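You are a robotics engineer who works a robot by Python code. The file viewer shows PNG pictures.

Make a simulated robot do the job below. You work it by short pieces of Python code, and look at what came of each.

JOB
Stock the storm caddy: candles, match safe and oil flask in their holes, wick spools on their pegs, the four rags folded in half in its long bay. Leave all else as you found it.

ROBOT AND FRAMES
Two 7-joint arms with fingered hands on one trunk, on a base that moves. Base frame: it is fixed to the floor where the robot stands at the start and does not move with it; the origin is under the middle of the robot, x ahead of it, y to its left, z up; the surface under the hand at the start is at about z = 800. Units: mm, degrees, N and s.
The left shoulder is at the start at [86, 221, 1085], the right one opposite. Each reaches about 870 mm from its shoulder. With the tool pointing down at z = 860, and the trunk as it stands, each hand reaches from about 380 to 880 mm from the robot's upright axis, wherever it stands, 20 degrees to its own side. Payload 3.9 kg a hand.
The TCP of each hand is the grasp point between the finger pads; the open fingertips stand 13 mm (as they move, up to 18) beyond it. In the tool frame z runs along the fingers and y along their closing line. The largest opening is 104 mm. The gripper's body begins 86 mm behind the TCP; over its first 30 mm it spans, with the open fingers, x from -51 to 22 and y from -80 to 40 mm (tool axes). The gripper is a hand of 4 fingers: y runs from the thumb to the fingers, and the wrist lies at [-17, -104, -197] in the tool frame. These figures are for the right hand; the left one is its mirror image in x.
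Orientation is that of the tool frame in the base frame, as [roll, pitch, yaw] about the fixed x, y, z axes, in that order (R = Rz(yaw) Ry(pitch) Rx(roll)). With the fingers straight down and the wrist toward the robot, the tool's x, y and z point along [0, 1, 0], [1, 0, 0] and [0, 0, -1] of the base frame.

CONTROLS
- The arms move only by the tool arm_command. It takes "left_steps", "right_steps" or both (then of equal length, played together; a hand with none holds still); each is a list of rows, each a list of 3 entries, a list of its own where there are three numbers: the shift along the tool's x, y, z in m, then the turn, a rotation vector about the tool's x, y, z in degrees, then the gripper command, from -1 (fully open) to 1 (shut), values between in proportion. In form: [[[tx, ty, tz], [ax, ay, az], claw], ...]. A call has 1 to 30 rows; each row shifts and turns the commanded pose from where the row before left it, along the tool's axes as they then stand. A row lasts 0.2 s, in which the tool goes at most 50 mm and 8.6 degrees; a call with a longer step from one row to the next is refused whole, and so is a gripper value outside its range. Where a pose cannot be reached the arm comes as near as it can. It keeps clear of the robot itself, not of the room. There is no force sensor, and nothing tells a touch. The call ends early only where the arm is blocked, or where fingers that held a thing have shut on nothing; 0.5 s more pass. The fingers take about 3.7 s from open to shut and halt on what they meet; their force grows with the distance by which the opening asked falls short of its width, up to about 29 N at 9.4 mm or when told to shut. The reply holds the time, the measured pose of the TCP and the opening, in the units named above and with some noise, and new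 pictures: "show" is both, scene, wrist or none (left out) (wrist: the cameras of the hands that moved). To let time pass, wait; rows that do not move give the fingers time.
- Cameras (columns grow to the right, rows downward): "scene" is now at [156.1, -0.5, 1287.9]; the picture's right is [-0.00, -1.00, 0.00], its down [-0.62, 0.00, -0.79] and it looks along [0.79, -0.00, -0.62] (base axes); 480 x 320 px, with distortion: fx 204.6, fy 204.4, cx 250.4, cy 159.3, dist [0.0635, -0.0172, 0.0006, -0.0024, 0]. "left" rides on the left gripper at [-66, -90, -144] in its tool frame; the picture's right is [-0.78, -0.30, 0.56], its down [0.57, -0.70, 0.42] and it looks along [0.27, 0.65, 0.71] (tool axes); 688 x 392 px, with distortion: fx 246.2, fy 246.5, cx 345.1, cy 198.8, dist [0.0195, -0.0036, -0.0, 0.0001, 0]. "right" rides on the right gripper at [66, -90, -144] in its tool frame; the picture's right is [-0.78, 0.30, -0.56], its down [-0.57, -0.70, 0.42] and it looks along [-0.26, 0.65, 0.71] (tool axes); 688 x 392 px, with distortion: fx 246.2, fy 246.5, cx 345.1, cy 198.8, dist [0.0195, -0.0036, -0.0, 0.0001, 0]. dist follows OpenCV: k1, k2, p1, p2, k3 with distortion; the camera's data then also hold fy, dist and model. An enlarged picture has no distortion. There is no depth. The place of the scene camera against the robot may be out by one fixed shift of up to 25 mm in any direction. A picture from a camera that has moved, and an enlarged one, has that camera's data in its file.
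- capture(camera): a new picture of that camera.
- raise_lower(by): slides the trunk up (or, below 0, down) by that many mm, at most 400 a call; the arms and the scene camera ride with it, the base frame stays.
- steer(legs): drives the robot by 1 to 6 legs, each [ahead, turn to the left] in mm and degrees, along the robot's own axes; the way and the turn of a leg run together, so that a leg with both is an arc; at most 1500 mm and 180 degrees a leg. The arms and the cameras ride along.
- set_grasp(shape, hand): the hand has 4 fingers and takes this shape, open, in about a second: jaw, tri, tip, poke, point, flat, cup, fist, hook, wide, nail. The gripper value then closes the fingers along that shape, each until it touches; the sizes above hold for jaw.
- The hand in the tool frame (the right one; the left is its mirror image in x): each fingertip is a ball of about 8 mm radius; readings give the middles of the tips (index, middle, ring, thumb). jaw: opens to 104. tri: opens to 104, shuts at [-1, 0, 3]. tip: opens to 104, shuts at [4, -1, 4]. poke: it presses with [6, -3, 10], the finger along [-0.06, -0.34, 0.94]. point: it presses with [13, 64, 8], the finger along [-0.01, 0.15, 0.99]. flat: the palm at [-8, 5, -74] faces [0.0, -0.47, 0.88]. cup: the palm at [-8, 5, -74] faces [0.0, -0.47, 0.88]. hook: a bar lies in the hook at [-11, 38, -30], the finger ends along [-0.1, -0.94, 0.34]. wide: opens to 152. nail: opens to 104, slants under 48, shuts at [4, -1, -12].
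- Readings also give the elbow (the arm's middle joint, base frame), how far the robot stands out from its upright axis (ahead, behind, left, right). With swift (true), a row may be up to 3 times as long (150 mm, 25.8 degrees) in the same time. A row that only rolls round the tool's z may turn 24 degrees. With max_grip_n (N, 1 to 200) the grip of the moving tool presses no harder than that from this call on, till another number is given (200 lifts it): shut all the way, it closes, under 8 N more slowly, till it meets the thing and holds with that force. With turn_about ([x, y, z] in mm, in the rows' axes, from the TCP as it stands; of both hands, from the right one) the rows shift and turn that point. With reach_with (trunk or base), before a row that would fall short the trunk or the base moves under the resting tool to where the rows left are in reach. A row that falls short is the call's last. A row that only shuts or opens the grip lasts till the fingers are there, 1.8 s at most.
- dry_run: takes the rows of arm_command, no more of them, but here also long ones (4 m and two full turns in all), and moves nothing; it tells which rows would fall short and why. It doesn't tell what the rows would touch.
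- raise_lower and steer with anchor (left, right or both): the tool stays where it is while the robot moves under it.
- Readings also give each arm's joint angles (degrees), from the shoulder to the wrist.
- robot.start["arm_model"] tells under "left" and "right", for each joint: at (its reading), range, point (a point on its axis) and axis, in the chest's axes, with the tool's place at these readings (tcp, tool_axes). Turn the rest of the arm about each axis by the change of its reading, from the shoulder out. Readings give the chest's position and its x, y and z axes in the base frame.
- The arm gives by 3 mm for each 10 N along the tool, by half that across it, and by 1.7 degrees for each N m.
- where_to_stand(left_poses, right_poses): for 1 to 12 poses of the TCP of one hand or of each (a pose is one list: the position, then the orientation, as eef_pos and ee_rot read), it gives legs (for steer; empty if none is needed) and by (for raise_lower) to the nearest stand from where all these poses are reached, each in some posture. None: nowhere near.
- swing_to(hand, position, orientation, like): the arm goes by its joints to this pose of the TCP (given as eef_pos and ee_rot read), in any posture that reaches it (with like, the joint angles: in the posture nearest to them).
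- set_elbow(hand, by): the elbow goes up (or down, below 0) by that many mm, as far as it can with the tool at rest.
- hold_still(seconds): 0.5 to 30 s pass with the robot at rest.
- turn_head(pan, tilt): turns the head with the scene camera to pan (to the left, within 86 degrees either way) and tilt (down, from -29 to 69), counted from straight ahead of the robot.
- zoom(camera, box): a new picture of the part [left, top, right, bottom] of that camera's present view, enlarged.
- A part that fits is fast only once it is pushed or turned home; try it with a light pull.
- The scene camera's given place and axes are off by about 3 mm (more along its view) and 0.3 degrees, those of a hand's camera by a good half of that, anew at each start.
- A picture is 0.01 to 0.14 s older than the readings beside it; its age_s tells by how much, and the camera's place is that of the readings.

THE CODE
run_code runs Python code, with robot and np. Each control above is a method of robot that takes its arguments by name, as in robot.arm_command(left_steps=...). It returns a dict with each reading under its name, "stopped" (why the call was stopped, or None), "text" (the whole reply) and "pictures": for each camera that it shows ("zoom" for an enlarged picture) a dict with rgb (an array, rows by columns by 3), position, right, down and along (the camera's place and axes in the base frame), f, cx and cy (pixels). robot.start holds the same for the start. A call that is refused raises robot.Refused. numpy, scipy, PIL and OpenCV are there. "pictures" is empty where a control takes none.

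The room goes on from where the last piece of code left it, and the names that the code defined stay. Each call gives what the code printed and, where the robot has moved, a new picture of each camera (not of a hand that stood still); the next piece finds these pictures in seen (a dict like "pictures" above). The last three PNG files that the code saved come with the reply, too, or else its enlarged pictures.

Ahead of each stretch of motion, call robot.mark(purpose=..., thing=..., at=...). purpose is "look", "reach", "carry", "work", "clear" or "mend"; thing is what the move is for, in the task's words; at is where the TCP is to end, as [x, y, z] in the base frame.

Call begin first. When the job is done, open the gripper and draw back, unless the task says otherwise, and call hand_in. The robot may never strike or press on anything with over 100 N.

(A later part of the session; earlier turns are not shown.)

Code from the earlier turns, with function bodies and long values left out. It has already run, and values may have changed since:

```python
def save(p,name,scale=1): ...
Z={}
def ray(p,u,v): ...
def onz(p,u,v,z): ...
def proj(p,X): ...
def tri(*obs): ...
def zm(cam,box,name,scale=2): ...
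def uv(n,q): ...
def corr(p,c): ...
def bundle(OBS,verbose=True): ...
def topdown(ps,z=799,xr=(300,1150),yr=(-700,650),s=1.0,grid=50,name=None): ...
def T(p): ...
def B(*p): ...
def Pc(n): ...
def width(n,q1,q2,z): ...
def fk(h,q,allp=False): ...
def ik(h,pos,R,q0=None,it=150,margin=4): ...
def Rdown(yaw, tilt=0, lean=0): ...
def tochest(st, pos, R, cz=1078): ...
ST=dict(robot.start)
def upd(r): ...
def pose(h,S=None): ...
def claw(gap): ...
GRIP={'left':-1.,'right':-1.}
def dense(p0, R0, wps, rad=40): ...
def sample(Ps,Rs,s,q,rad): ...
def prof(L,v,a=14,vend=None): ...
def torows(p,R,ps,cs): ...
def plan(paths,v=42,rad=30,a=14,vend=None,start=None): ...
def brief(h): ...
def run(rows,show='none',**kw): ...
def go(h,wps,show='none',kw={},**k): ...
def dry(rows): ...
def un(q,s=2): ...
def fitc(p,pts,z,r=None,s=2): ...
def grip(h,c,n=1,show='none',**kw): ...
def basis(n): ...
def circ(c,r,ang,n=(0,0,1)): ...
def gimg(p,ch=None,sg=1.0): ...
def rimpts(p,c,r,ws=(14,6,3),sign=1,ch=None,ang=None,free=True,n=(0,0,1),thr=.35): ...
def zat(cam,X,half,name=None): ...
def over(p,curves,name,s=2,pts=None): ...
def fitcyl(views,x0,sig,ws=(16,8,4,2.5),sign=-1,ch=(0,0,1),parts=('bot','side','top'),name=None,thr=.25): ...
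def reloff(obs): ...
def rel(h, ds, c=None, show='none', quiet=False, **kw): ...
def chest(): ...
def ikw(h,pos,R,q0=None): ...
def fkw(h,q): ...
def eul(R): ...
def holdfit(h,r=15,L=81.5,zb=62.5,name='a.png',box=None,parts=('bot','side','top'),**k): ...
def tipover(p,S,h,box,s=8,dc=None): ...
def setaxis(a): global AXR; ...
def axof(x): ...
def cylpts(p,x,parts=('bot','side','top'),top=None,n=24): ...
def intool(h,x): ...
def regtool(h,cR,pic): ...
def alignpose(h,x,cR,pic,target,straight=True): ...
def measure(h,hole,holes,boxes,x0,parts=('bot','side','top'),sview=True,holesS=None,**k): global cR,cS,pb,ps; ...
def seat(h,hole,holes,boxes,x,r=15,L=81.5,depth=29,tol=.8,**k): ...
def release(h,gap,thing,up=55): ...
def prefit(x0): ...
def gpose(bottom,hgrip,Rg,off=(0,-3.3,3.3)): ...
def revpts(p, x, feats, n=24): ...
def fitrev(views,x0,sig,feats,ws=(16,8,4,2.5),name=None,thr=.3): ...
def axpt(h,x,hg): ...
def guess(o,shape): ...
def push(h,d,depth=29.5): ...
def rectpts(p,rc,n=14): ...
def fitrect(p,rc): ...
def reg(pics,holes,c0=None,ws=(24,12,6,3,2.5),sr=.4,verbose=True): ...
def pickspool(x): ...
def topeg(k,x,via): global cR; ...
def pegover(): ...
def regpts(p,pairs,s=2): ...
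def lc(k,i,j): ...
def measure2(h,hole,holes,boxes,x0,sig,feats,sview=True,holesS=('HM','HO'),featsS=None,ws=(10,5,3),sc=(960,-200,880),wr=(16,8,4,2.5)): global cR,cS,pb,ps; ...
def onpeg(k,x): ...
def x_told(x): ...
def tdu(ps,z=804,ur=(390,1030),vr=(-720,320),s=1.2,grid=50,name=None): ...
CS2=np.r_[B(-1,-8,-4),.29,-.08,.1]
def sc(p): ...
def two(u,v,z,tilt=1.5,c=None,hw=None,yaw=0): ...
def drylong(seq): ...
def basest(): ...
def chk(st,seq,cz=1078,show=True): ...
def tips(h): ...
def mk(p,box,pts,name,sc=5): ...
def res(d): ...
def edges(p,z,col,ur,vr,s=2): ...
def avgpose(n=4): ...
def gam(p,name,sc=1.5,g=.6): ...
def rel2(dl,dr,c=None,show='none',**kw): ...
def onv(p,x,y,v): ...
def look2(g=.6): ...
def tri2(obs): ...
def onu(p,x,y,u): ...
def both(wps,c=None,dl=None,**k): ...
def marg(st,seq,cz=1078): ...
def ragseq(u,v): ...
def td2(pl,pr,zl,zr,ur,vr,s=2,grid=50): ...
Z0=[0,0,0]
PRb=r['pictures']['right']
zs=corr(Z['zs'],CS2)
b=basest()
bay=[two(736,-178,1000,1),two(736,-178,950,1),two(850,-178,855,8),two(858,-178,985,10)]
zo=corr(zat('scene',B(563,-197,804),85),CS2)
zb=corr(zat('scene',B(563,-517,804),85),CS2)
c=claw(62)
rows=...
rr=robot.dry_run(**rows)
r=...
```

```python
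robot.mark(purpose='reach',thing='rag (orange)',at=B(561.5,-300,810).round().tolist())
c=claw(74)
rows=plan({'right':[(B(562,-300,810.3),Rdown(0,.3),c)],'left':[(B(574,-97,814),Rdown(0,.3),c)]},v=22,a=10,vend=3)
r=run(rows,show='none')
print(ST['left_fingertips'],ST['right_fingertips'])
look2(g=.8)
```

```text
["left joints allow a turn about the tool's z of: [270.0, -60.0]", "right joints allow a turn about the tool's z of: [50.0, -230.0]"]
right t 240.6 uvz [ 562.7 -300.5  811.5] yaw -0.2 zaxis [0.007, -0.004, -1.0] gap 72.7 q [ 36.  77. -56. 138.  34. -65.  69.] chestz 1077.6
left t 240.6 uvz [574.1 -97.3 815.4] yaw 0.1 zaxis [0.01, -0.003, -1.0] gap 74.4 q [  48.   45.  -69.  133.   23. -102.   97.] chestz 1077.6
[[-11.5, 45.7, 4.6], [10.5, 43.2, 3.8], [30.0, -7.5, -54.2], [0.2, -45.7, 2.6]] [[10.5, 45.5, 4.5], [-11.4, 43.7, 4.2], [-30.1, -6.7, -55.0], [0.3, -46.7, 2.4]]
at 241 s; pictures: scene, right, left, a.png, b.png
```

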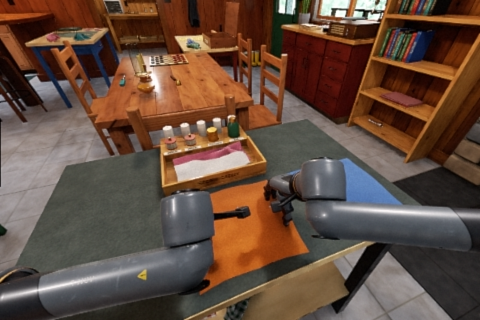

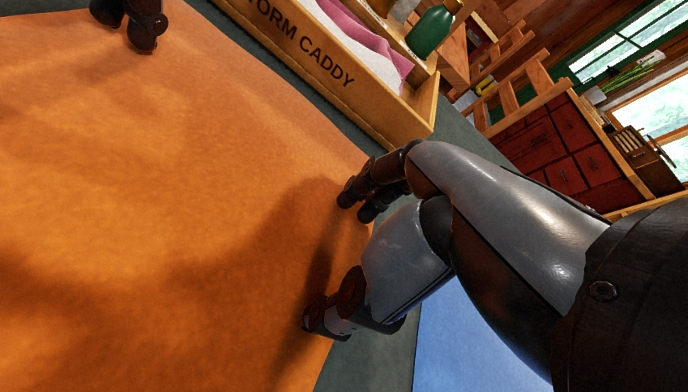

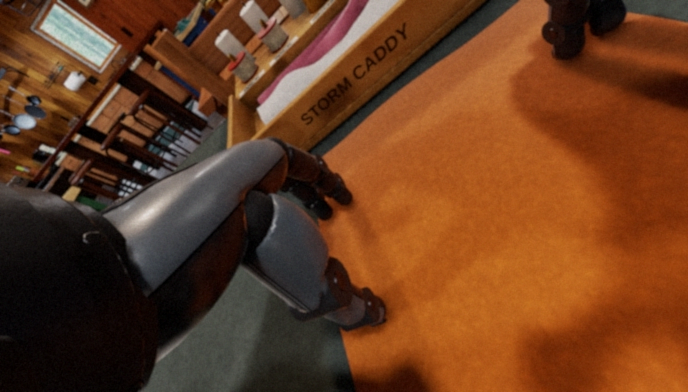

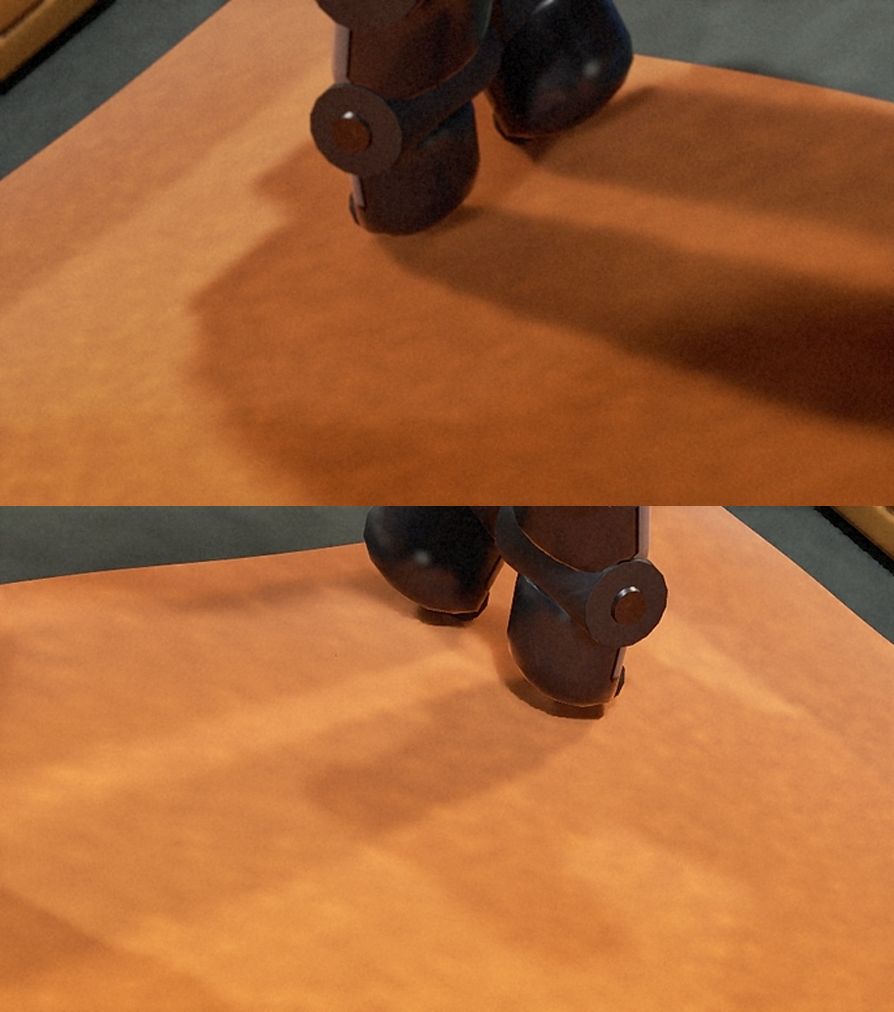

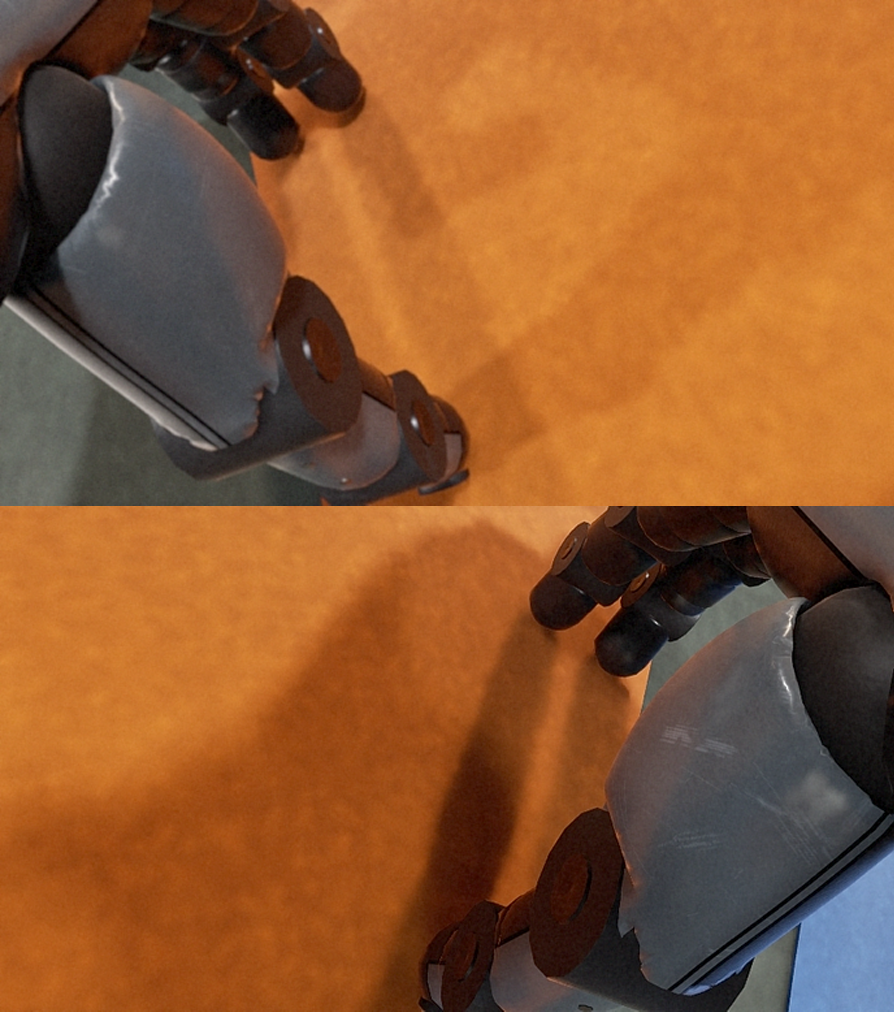

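```python
robot.mark(purpose='work',thing='rag (orange)',at=pose('right')[0].round().tolist())
c0=GRIP['left']
r=run({'left_steps':[[[0,0,.0006],[1.0,0,0],c0],[Z0,Z0,claw(36)]],'right_steps':[[[0,0,.0006],[.9,0,0],c0],[Z0,Z0,claw(36)]]},show='both')
print(ST['left_fingertips'],ST['right_fingertips'])
look2(g=.8)
td2(r['pictures']['left'],r['pictures']['right'],803,799.5,(410,730),(-375,-25))
```

```text
STOPPED stopped in row 2 (right hand): the held thing left the tool; the commanded pose is now the measured one
["left joints allow a turn about the tool's z of: [270.0, -60.0]", "right joints allow a turn about the tool's z of: [50.0, -230.0]", 'stopped in row 2 (right hand): the held thing left the tool; the commanded pose is now the measured one']
left t 242.7 uvz [574.1 -97.6 816. ] yaw 0.2 zaxis [-0.002, -0.003, -1.0] gap 38.4 q [  48.   45.  -68.  133.   24. -102.   97.] chestz 1077.5
right t 242.7 uvz [ 561.3 -301.4  811.7] yaw -0.3 zaxis [-0.009, 0.002, -1.0] gap 39.6 q [ 36.  77. -56. 138.  35. -65.  68.] chestz 1077.5
[[-9.3, 18.9, 3.7], [11.0, 37.2, 4.4], [30.2, -7.3, -57.1], [-1.7, -16.7, 0.7]] [[9.6, 29.4, 3.8], [-10.6, 25.6, 3.9], [-30.1, -7.7, -54.8], [0.0, -28.8, 2.4]]
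at 243 s; pictures: scene, right, left, a.png, b.png, td.png
```

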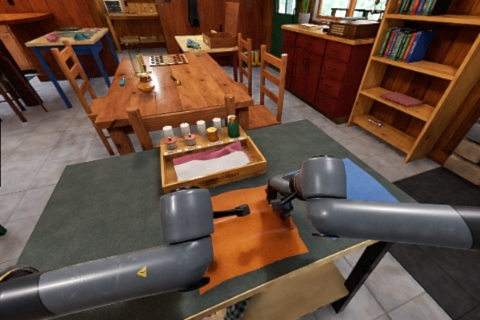

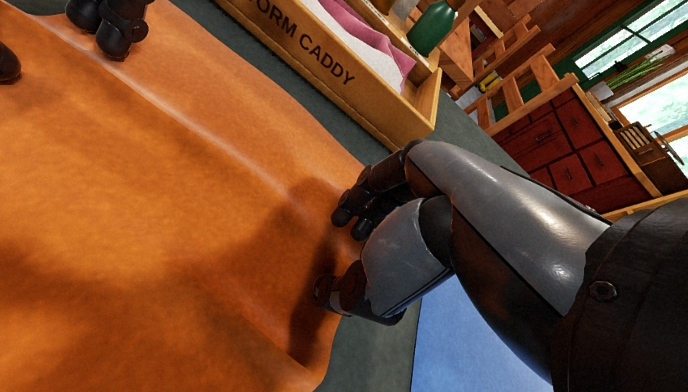

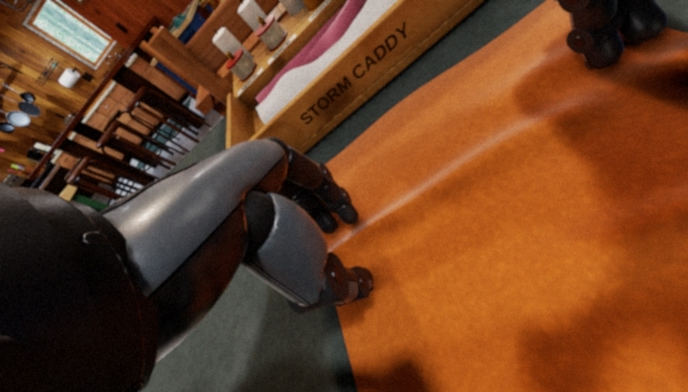

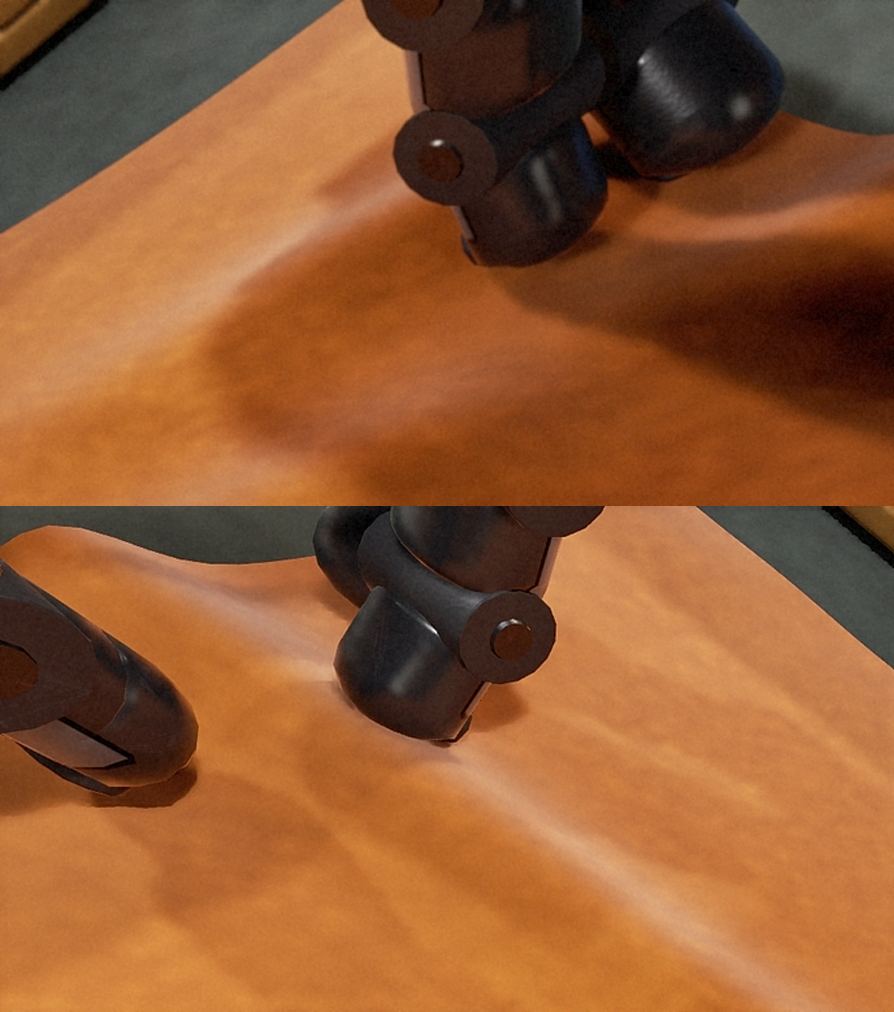

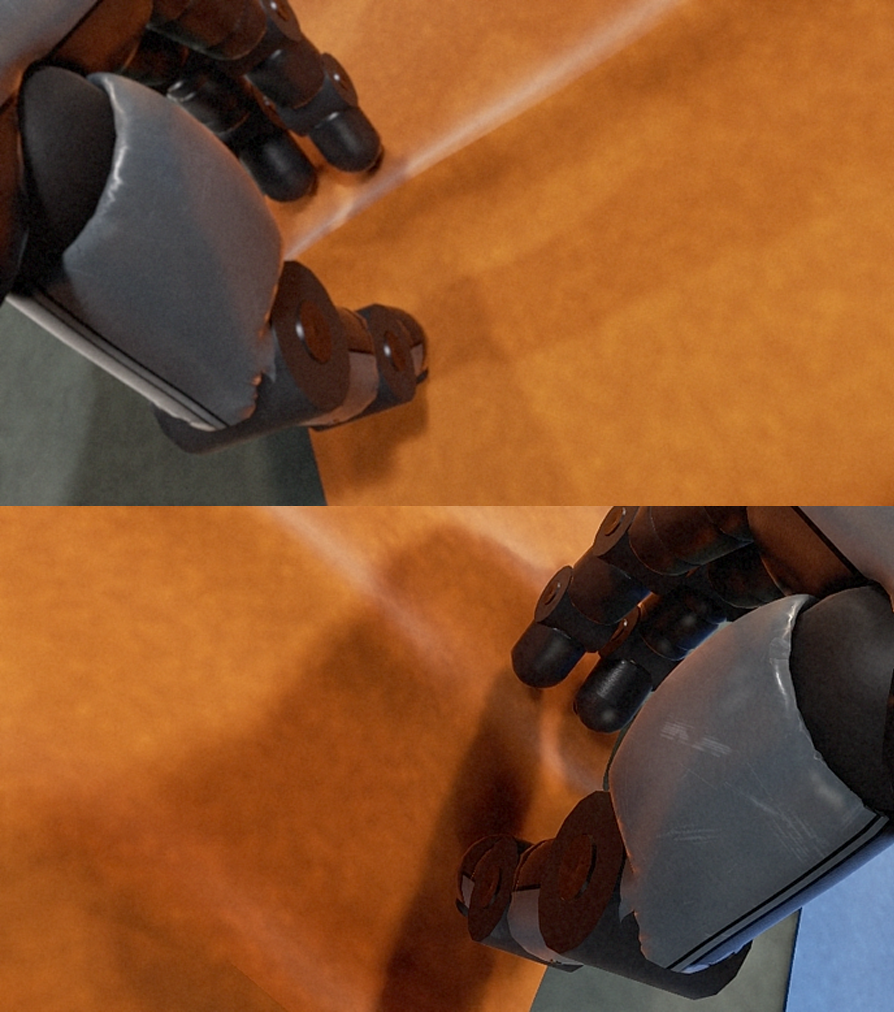

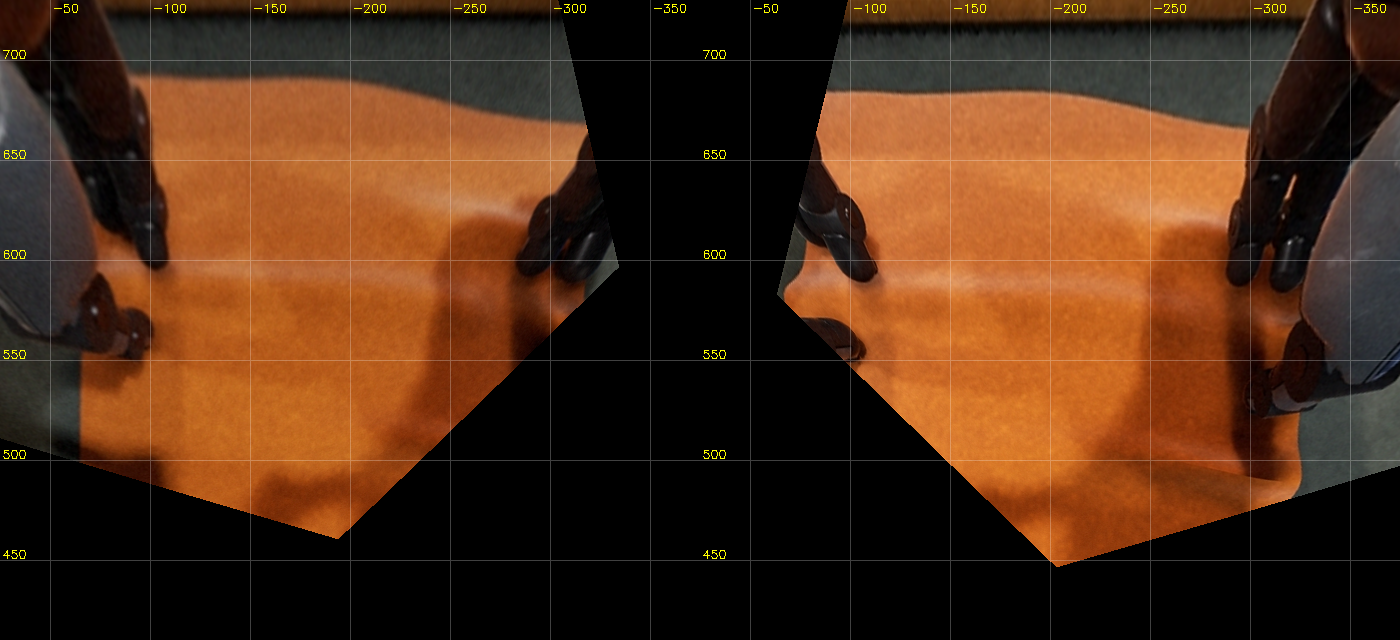

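```python
robot.mark(purpose='mend',thing='rag (orange)',at=B(563,-301,809).round().tolist())
cl=claw(50);cr=claw(40)
pl_,Rl_=pose('left');pr_,Rr_=pose('right')
Rl=Rdown(0,.3);Rr=Rdown(0,.3)
Ls=[(pl_+[0,0,6],Rl_),(B(578,-97.5,828),Rl),(B(584,-97.5,829),Rl),(B(588,-97.5,827),Rl),(B(588,-97.5,821),Rl),(B(588,-97.5,816),Rl),(B(588,-97.5,813.2),Rl)]
Rs=[(pr_,Rr_)]*4+[(pr_,Rr),(pr_-[0,0,1.2],Rr),(pr_-[0,0,2.3],Rr)]
r=run({'left_steps':torows(pl_,Rl_,Ls,[GRIP['left']]+[cl]*6),'right_steps':torows(pr_,Rr_,Rs,[GRIP['right']]*7)})
print(ST['left_fingertips'],ST['right_fingertips'])
look2(g=.8)
```

```text
["left joints allow a turn about the tool's z of: [270.0, -60.0]", "right joints allow a turn about the tool's z of: [50.0, -230.0]"]
left t 245.1 uvz [588.7 -97.1 815.2] yaw 0.2 zaxis [0.005, 0.004, -1.0] gap 49.0 q [  49.   45.  -67.  131.   24. -101.   95.] chestz 1077.3
right t 245.1 uvz [ 561.6 -301.3  811.6] yaw 0.2 zaxis [0.005, -0.003, -1.0] gap 35.3 q [ 36.  77. -56. 138.  34. -64.  68.] chestz 1077.3
[[-10.6, 31.5, 3.3], [11.0, 32.1, 2.3], [30.6, -7.3, -54.4], [-0.2, -33.8, 2.6]] [[9.7, 26.2, 3.6], [-10.6, 25.6, 3.9], [-30.1, -7.7, -54.8], [0.0, -27.4, 3.3]]
at 245 s; pictures: scene, left, a.png, b.png
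```

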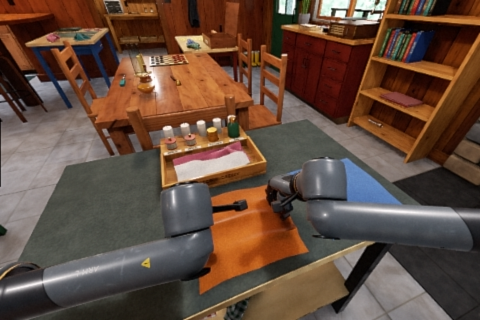

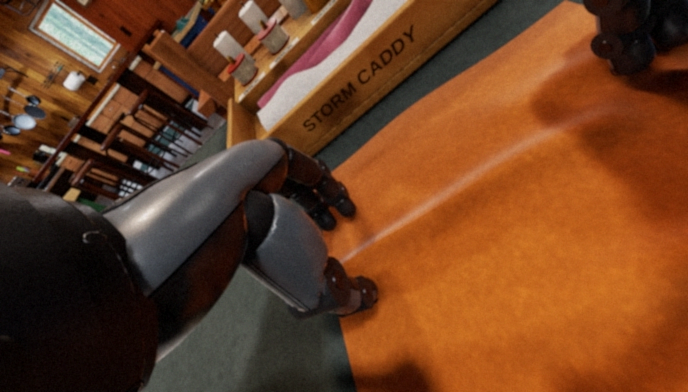

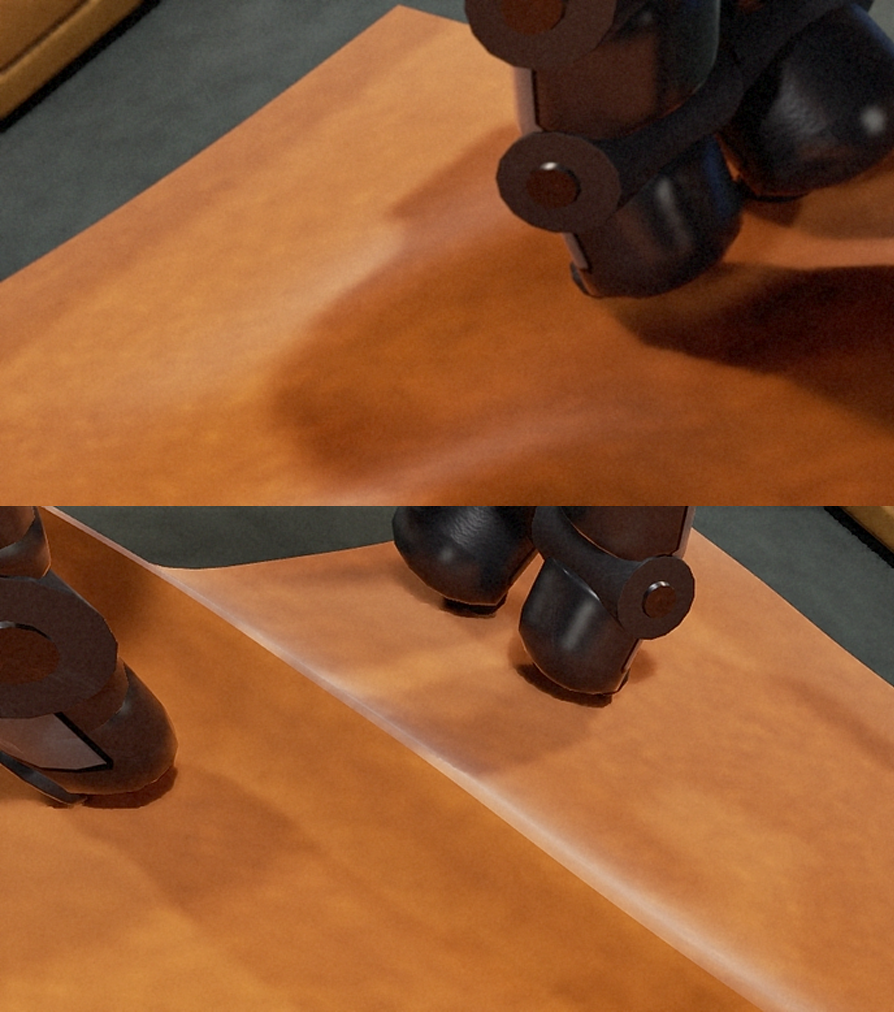

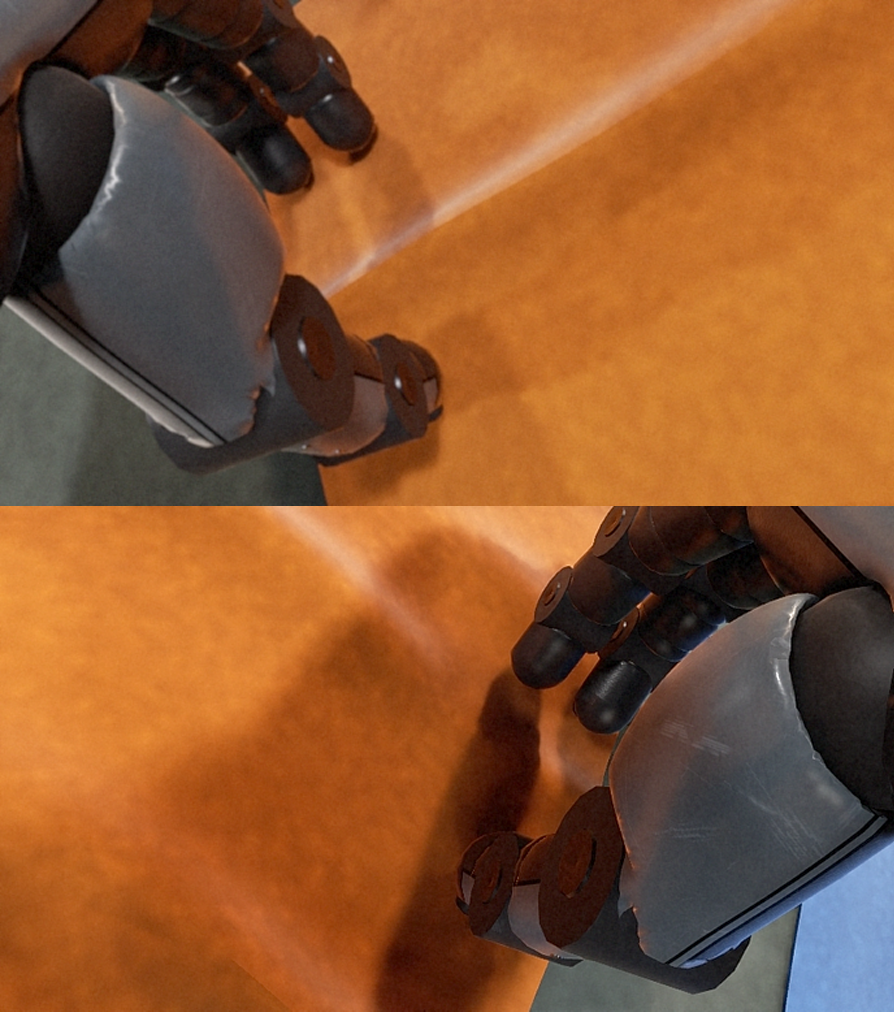

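```python
robot.mark(purpose='work',thing='rag (orange)',at=pose('right')[0].round().tolist())
r=run({'left_steps':[[Z0,Z0,1]]*3,'right_steps':[[Z0,Z0,1]]*3},show='both')
print(ST['left_fingertips'],ST['right_fingertips'])
look2(g=.8)
```

```text
["left joints allow a turn about the tool's z of: [270.0, -60.0]", "right joints allow a turn about the tool's z of: [50.0, -230.0]"]
left t 248.8 uvz [589.1 -97.4 814.8] yaw 0.2 zaxis [0.007, 0.0, -1.0] gap 17.3 q [  49.   45.  -67.  131.   24. -101.   95.] chestz 1077.2
right t 248.8 uvz [ 561.3 -300.3  811.2] yaw 0.3 zaxis [0.003, 0.0, -1.0] gap 0.0 q [ 36.  77. -56. 139.  34. -64.  68.] chestz 1077.2
[[-8.9, 23.6, 3.0], [11.5, 15.1, 2.2], [30.6, -7.0, -63.5], [-0.8, 0.7, -1.9]] [[6.9, -0.4, 3.5], [-11.0, 1.5, 0.0], [-29.5, -5.7, -65.0], [-0.5, -9.6, 1.7]]
at 249 s; pictures: scene, right, left, a.png, b.png
```

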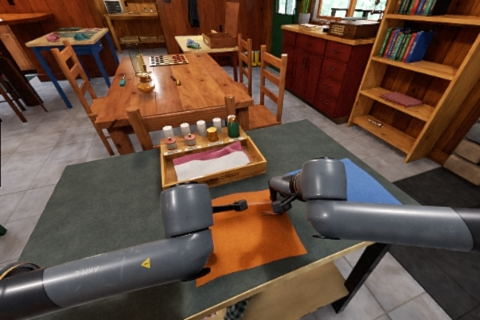

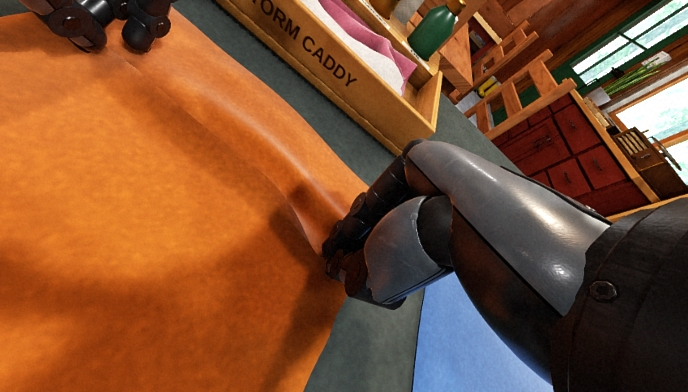

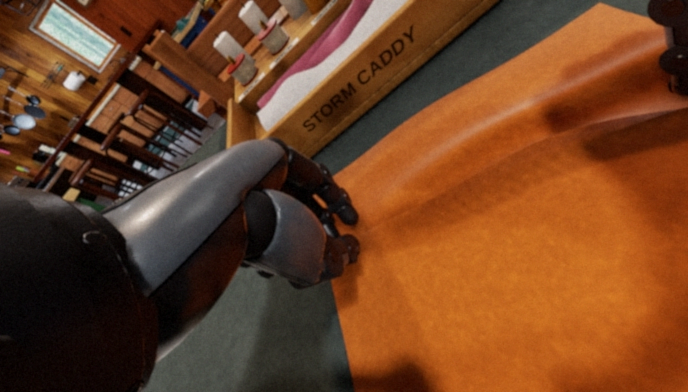

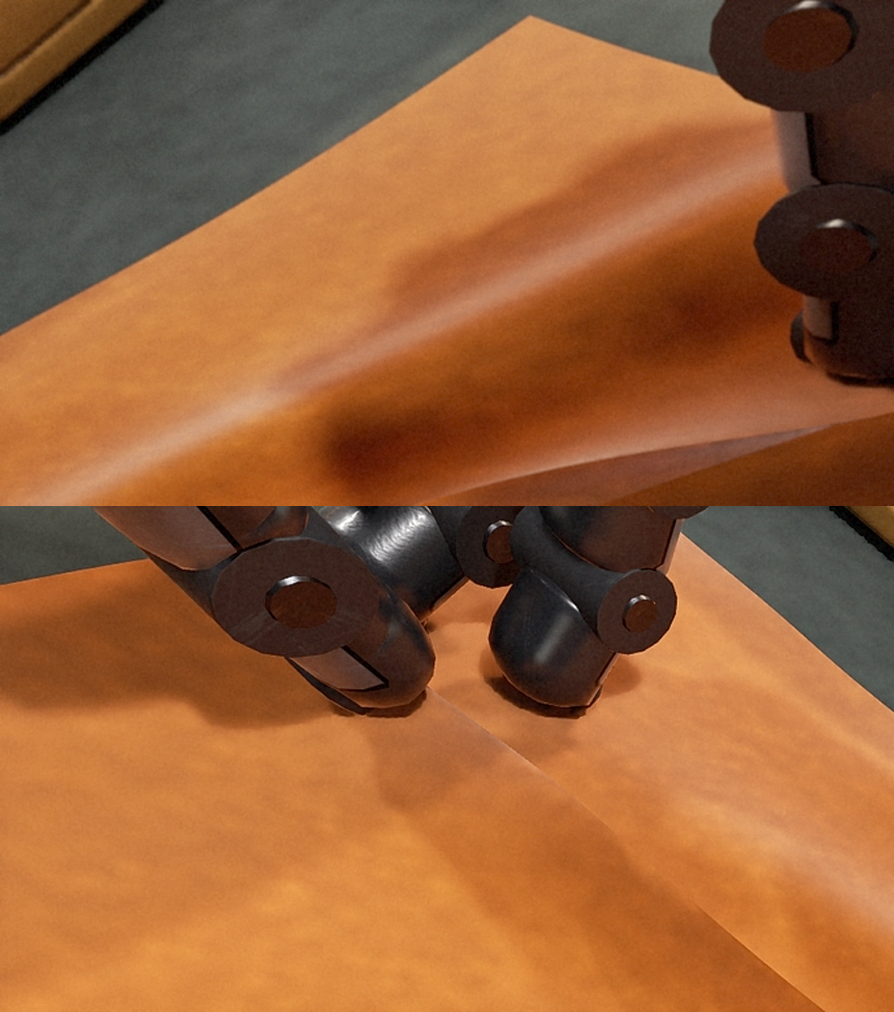

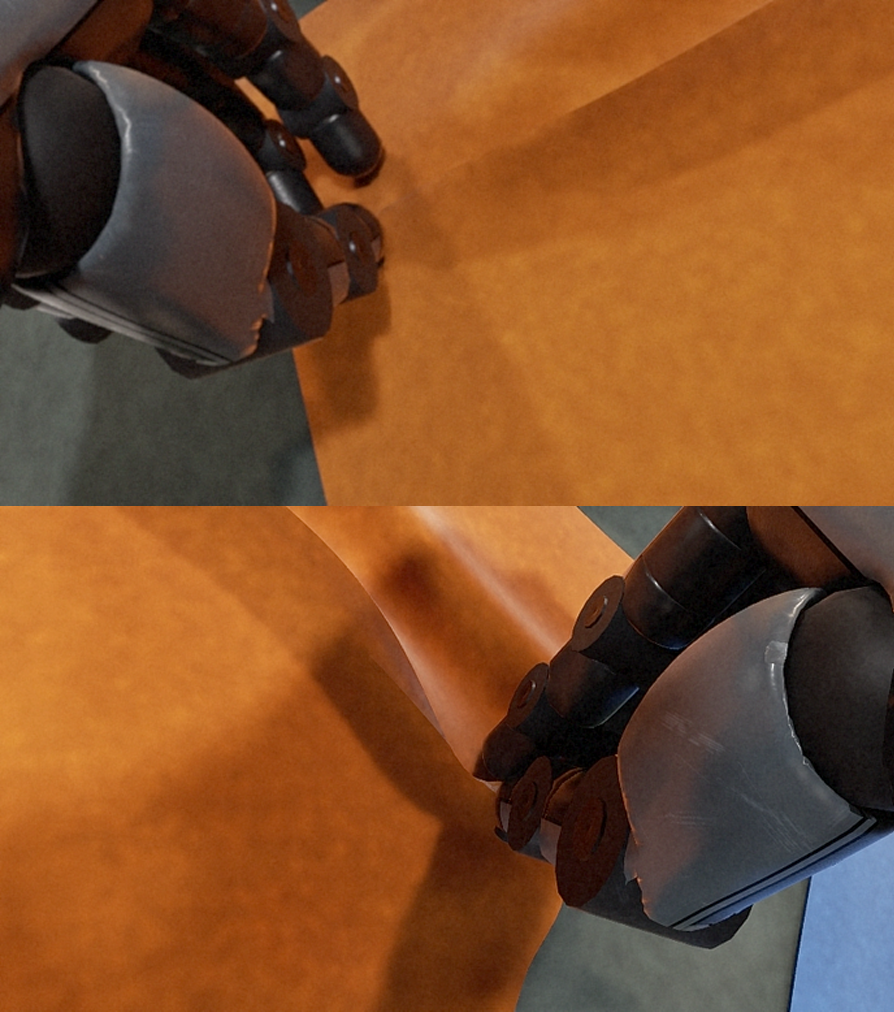

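```python
robot.mark(purpose='mend',thing='rag (orange)',at=B(561,-300,826).round().tolist())
cl=claw(64)
r=run({'left_steps':[[[0,0,-.004],Z0,1],[[0,0,-.006],Z0,1],[[0,0,-.005],Z0,cl],[Z0,Z0,cl]],'right_steps':[[[0,0,-.003],Z0,1],[[0,0,-.005],Z0,1],[[0,0,-.005],Z0,1],[[0,0,-.004],Z0,1]]},show='both')
print(ST['left_fingertips'],ST['right_fingertips'])
look2(g=.8)
td2(r['pictures']['left'],r['pictures']['right'],803,799.5,(410,730),(-375,-25))
```

```text
["left joints allow a turn about the tool's z of: [270.0, -60.0]", "right joints allow a turn about the tool's z of: [50.0, -230.0]"]
left t 250.1 uvz [589.2 -97.5 828. ] yaw 0.2 zaxis [-0.0, 0.003, -1.0] gap 63.6 q [  50.   45.  -66.  132.   26. -102.   94.] chestz 1077.2
right t 250.1 uvz [ 561.8 -301.2  825.5] yaw 0.3 zaxis [0.002, -0.002, -1.0] gap 0.0 q [ 37.  78. -54. 140.  37. -65.  68.] chestz 1077.2
[[-10.5, 39.8, 4.3], [11.3, 38.8, 4.1], [30.1, -7.0, -53.5], [0.2, -41.5, 2.3]] [[6.4, -0.8, 3.0], [-11.0, 1.5, 0.0], [-29.5, -5.7, -65.0], [-0.5, -9.6, 1.7]]
at 250 s; pictures: scene, right, left, a.png, b.png, td.png
```

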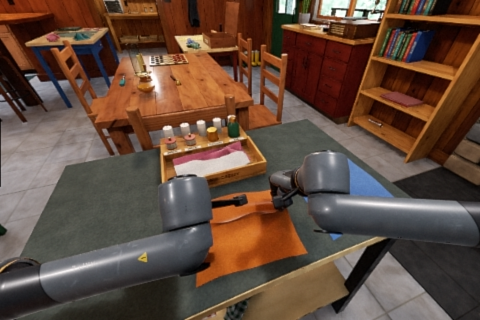

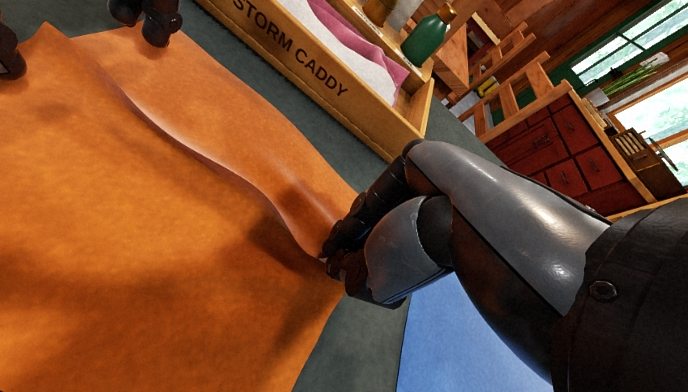

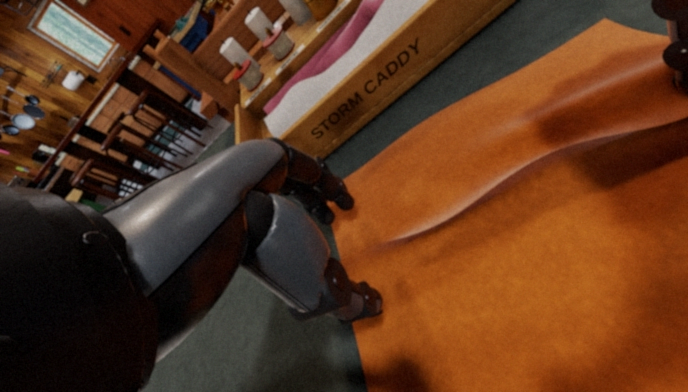

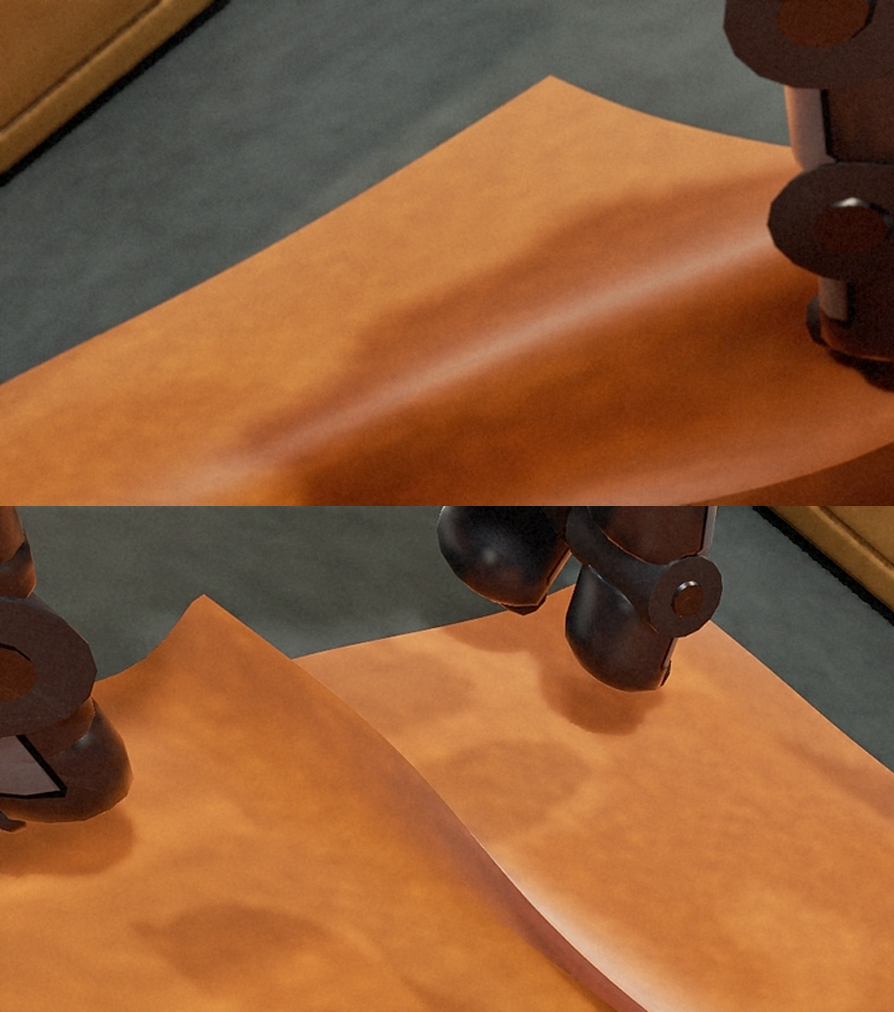

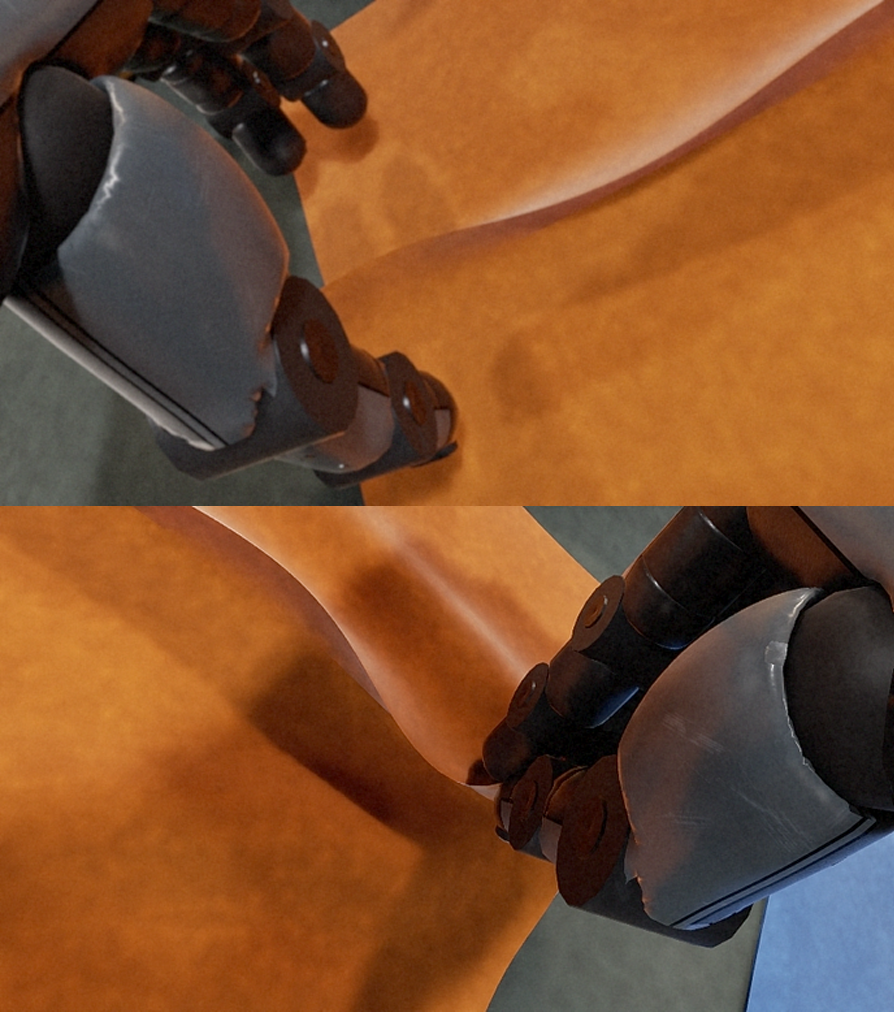

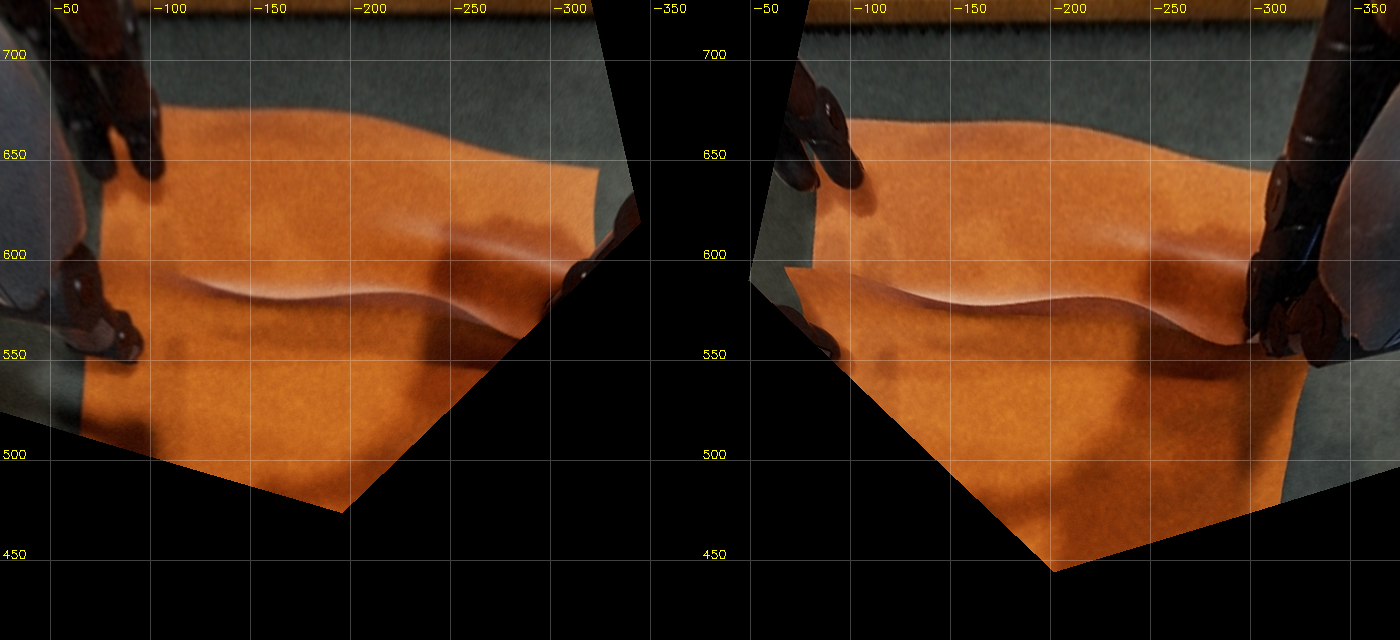

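```python
robot.mark(purpose='mend',thing='rag (orange)',at=B(582,-99,816).round().tolist())
pl_,Rl_=pose('left');Rl=Rdown(0,.5)
Ls=[(B(586,-98.5,824),Rl),(B(583,-99,819),Rl),(B(582,-99,816.5),Rl),(B(582,-99,815.4),Rl),(B(582,-99,815.4),Rl),(B(582,-99,815.4),Rl),(B(582,-99,815.4),Rl)]
r=run({'left_steps':torows(pl_,Rl_,Ls,[claw(58)]*4+[1]*3)},show='both')
print(ST['left_fingertips'],ST['right_fingertips'])
look2(g=.8)
```

```text
["left joints allow a turn about the tool's z of: [270.0, -60.0]"]
left t 254.6 uvz [580.8 -99.7 816.5] yaw -0.3 zaxis [0.009, -0.0, -1.0] gap 0.0 q [  48.   45.  -68.  132.   24. -102.   95.] chestz 1077.2
[[-6.7, 2.5, 3.9], [11.1, 3.1, 3.6], [30.2, -7.8, -62.0], [-0.4, -13.0, 4.8]] [[6.4, -0.8, 3.0], [-11.0, 1.5, 0.0], [-29.5, -5.7, -65.0], [-0.5, -9.6, 1.7]]
at 255 s; pictures: scene, left, a.png, b.png
```

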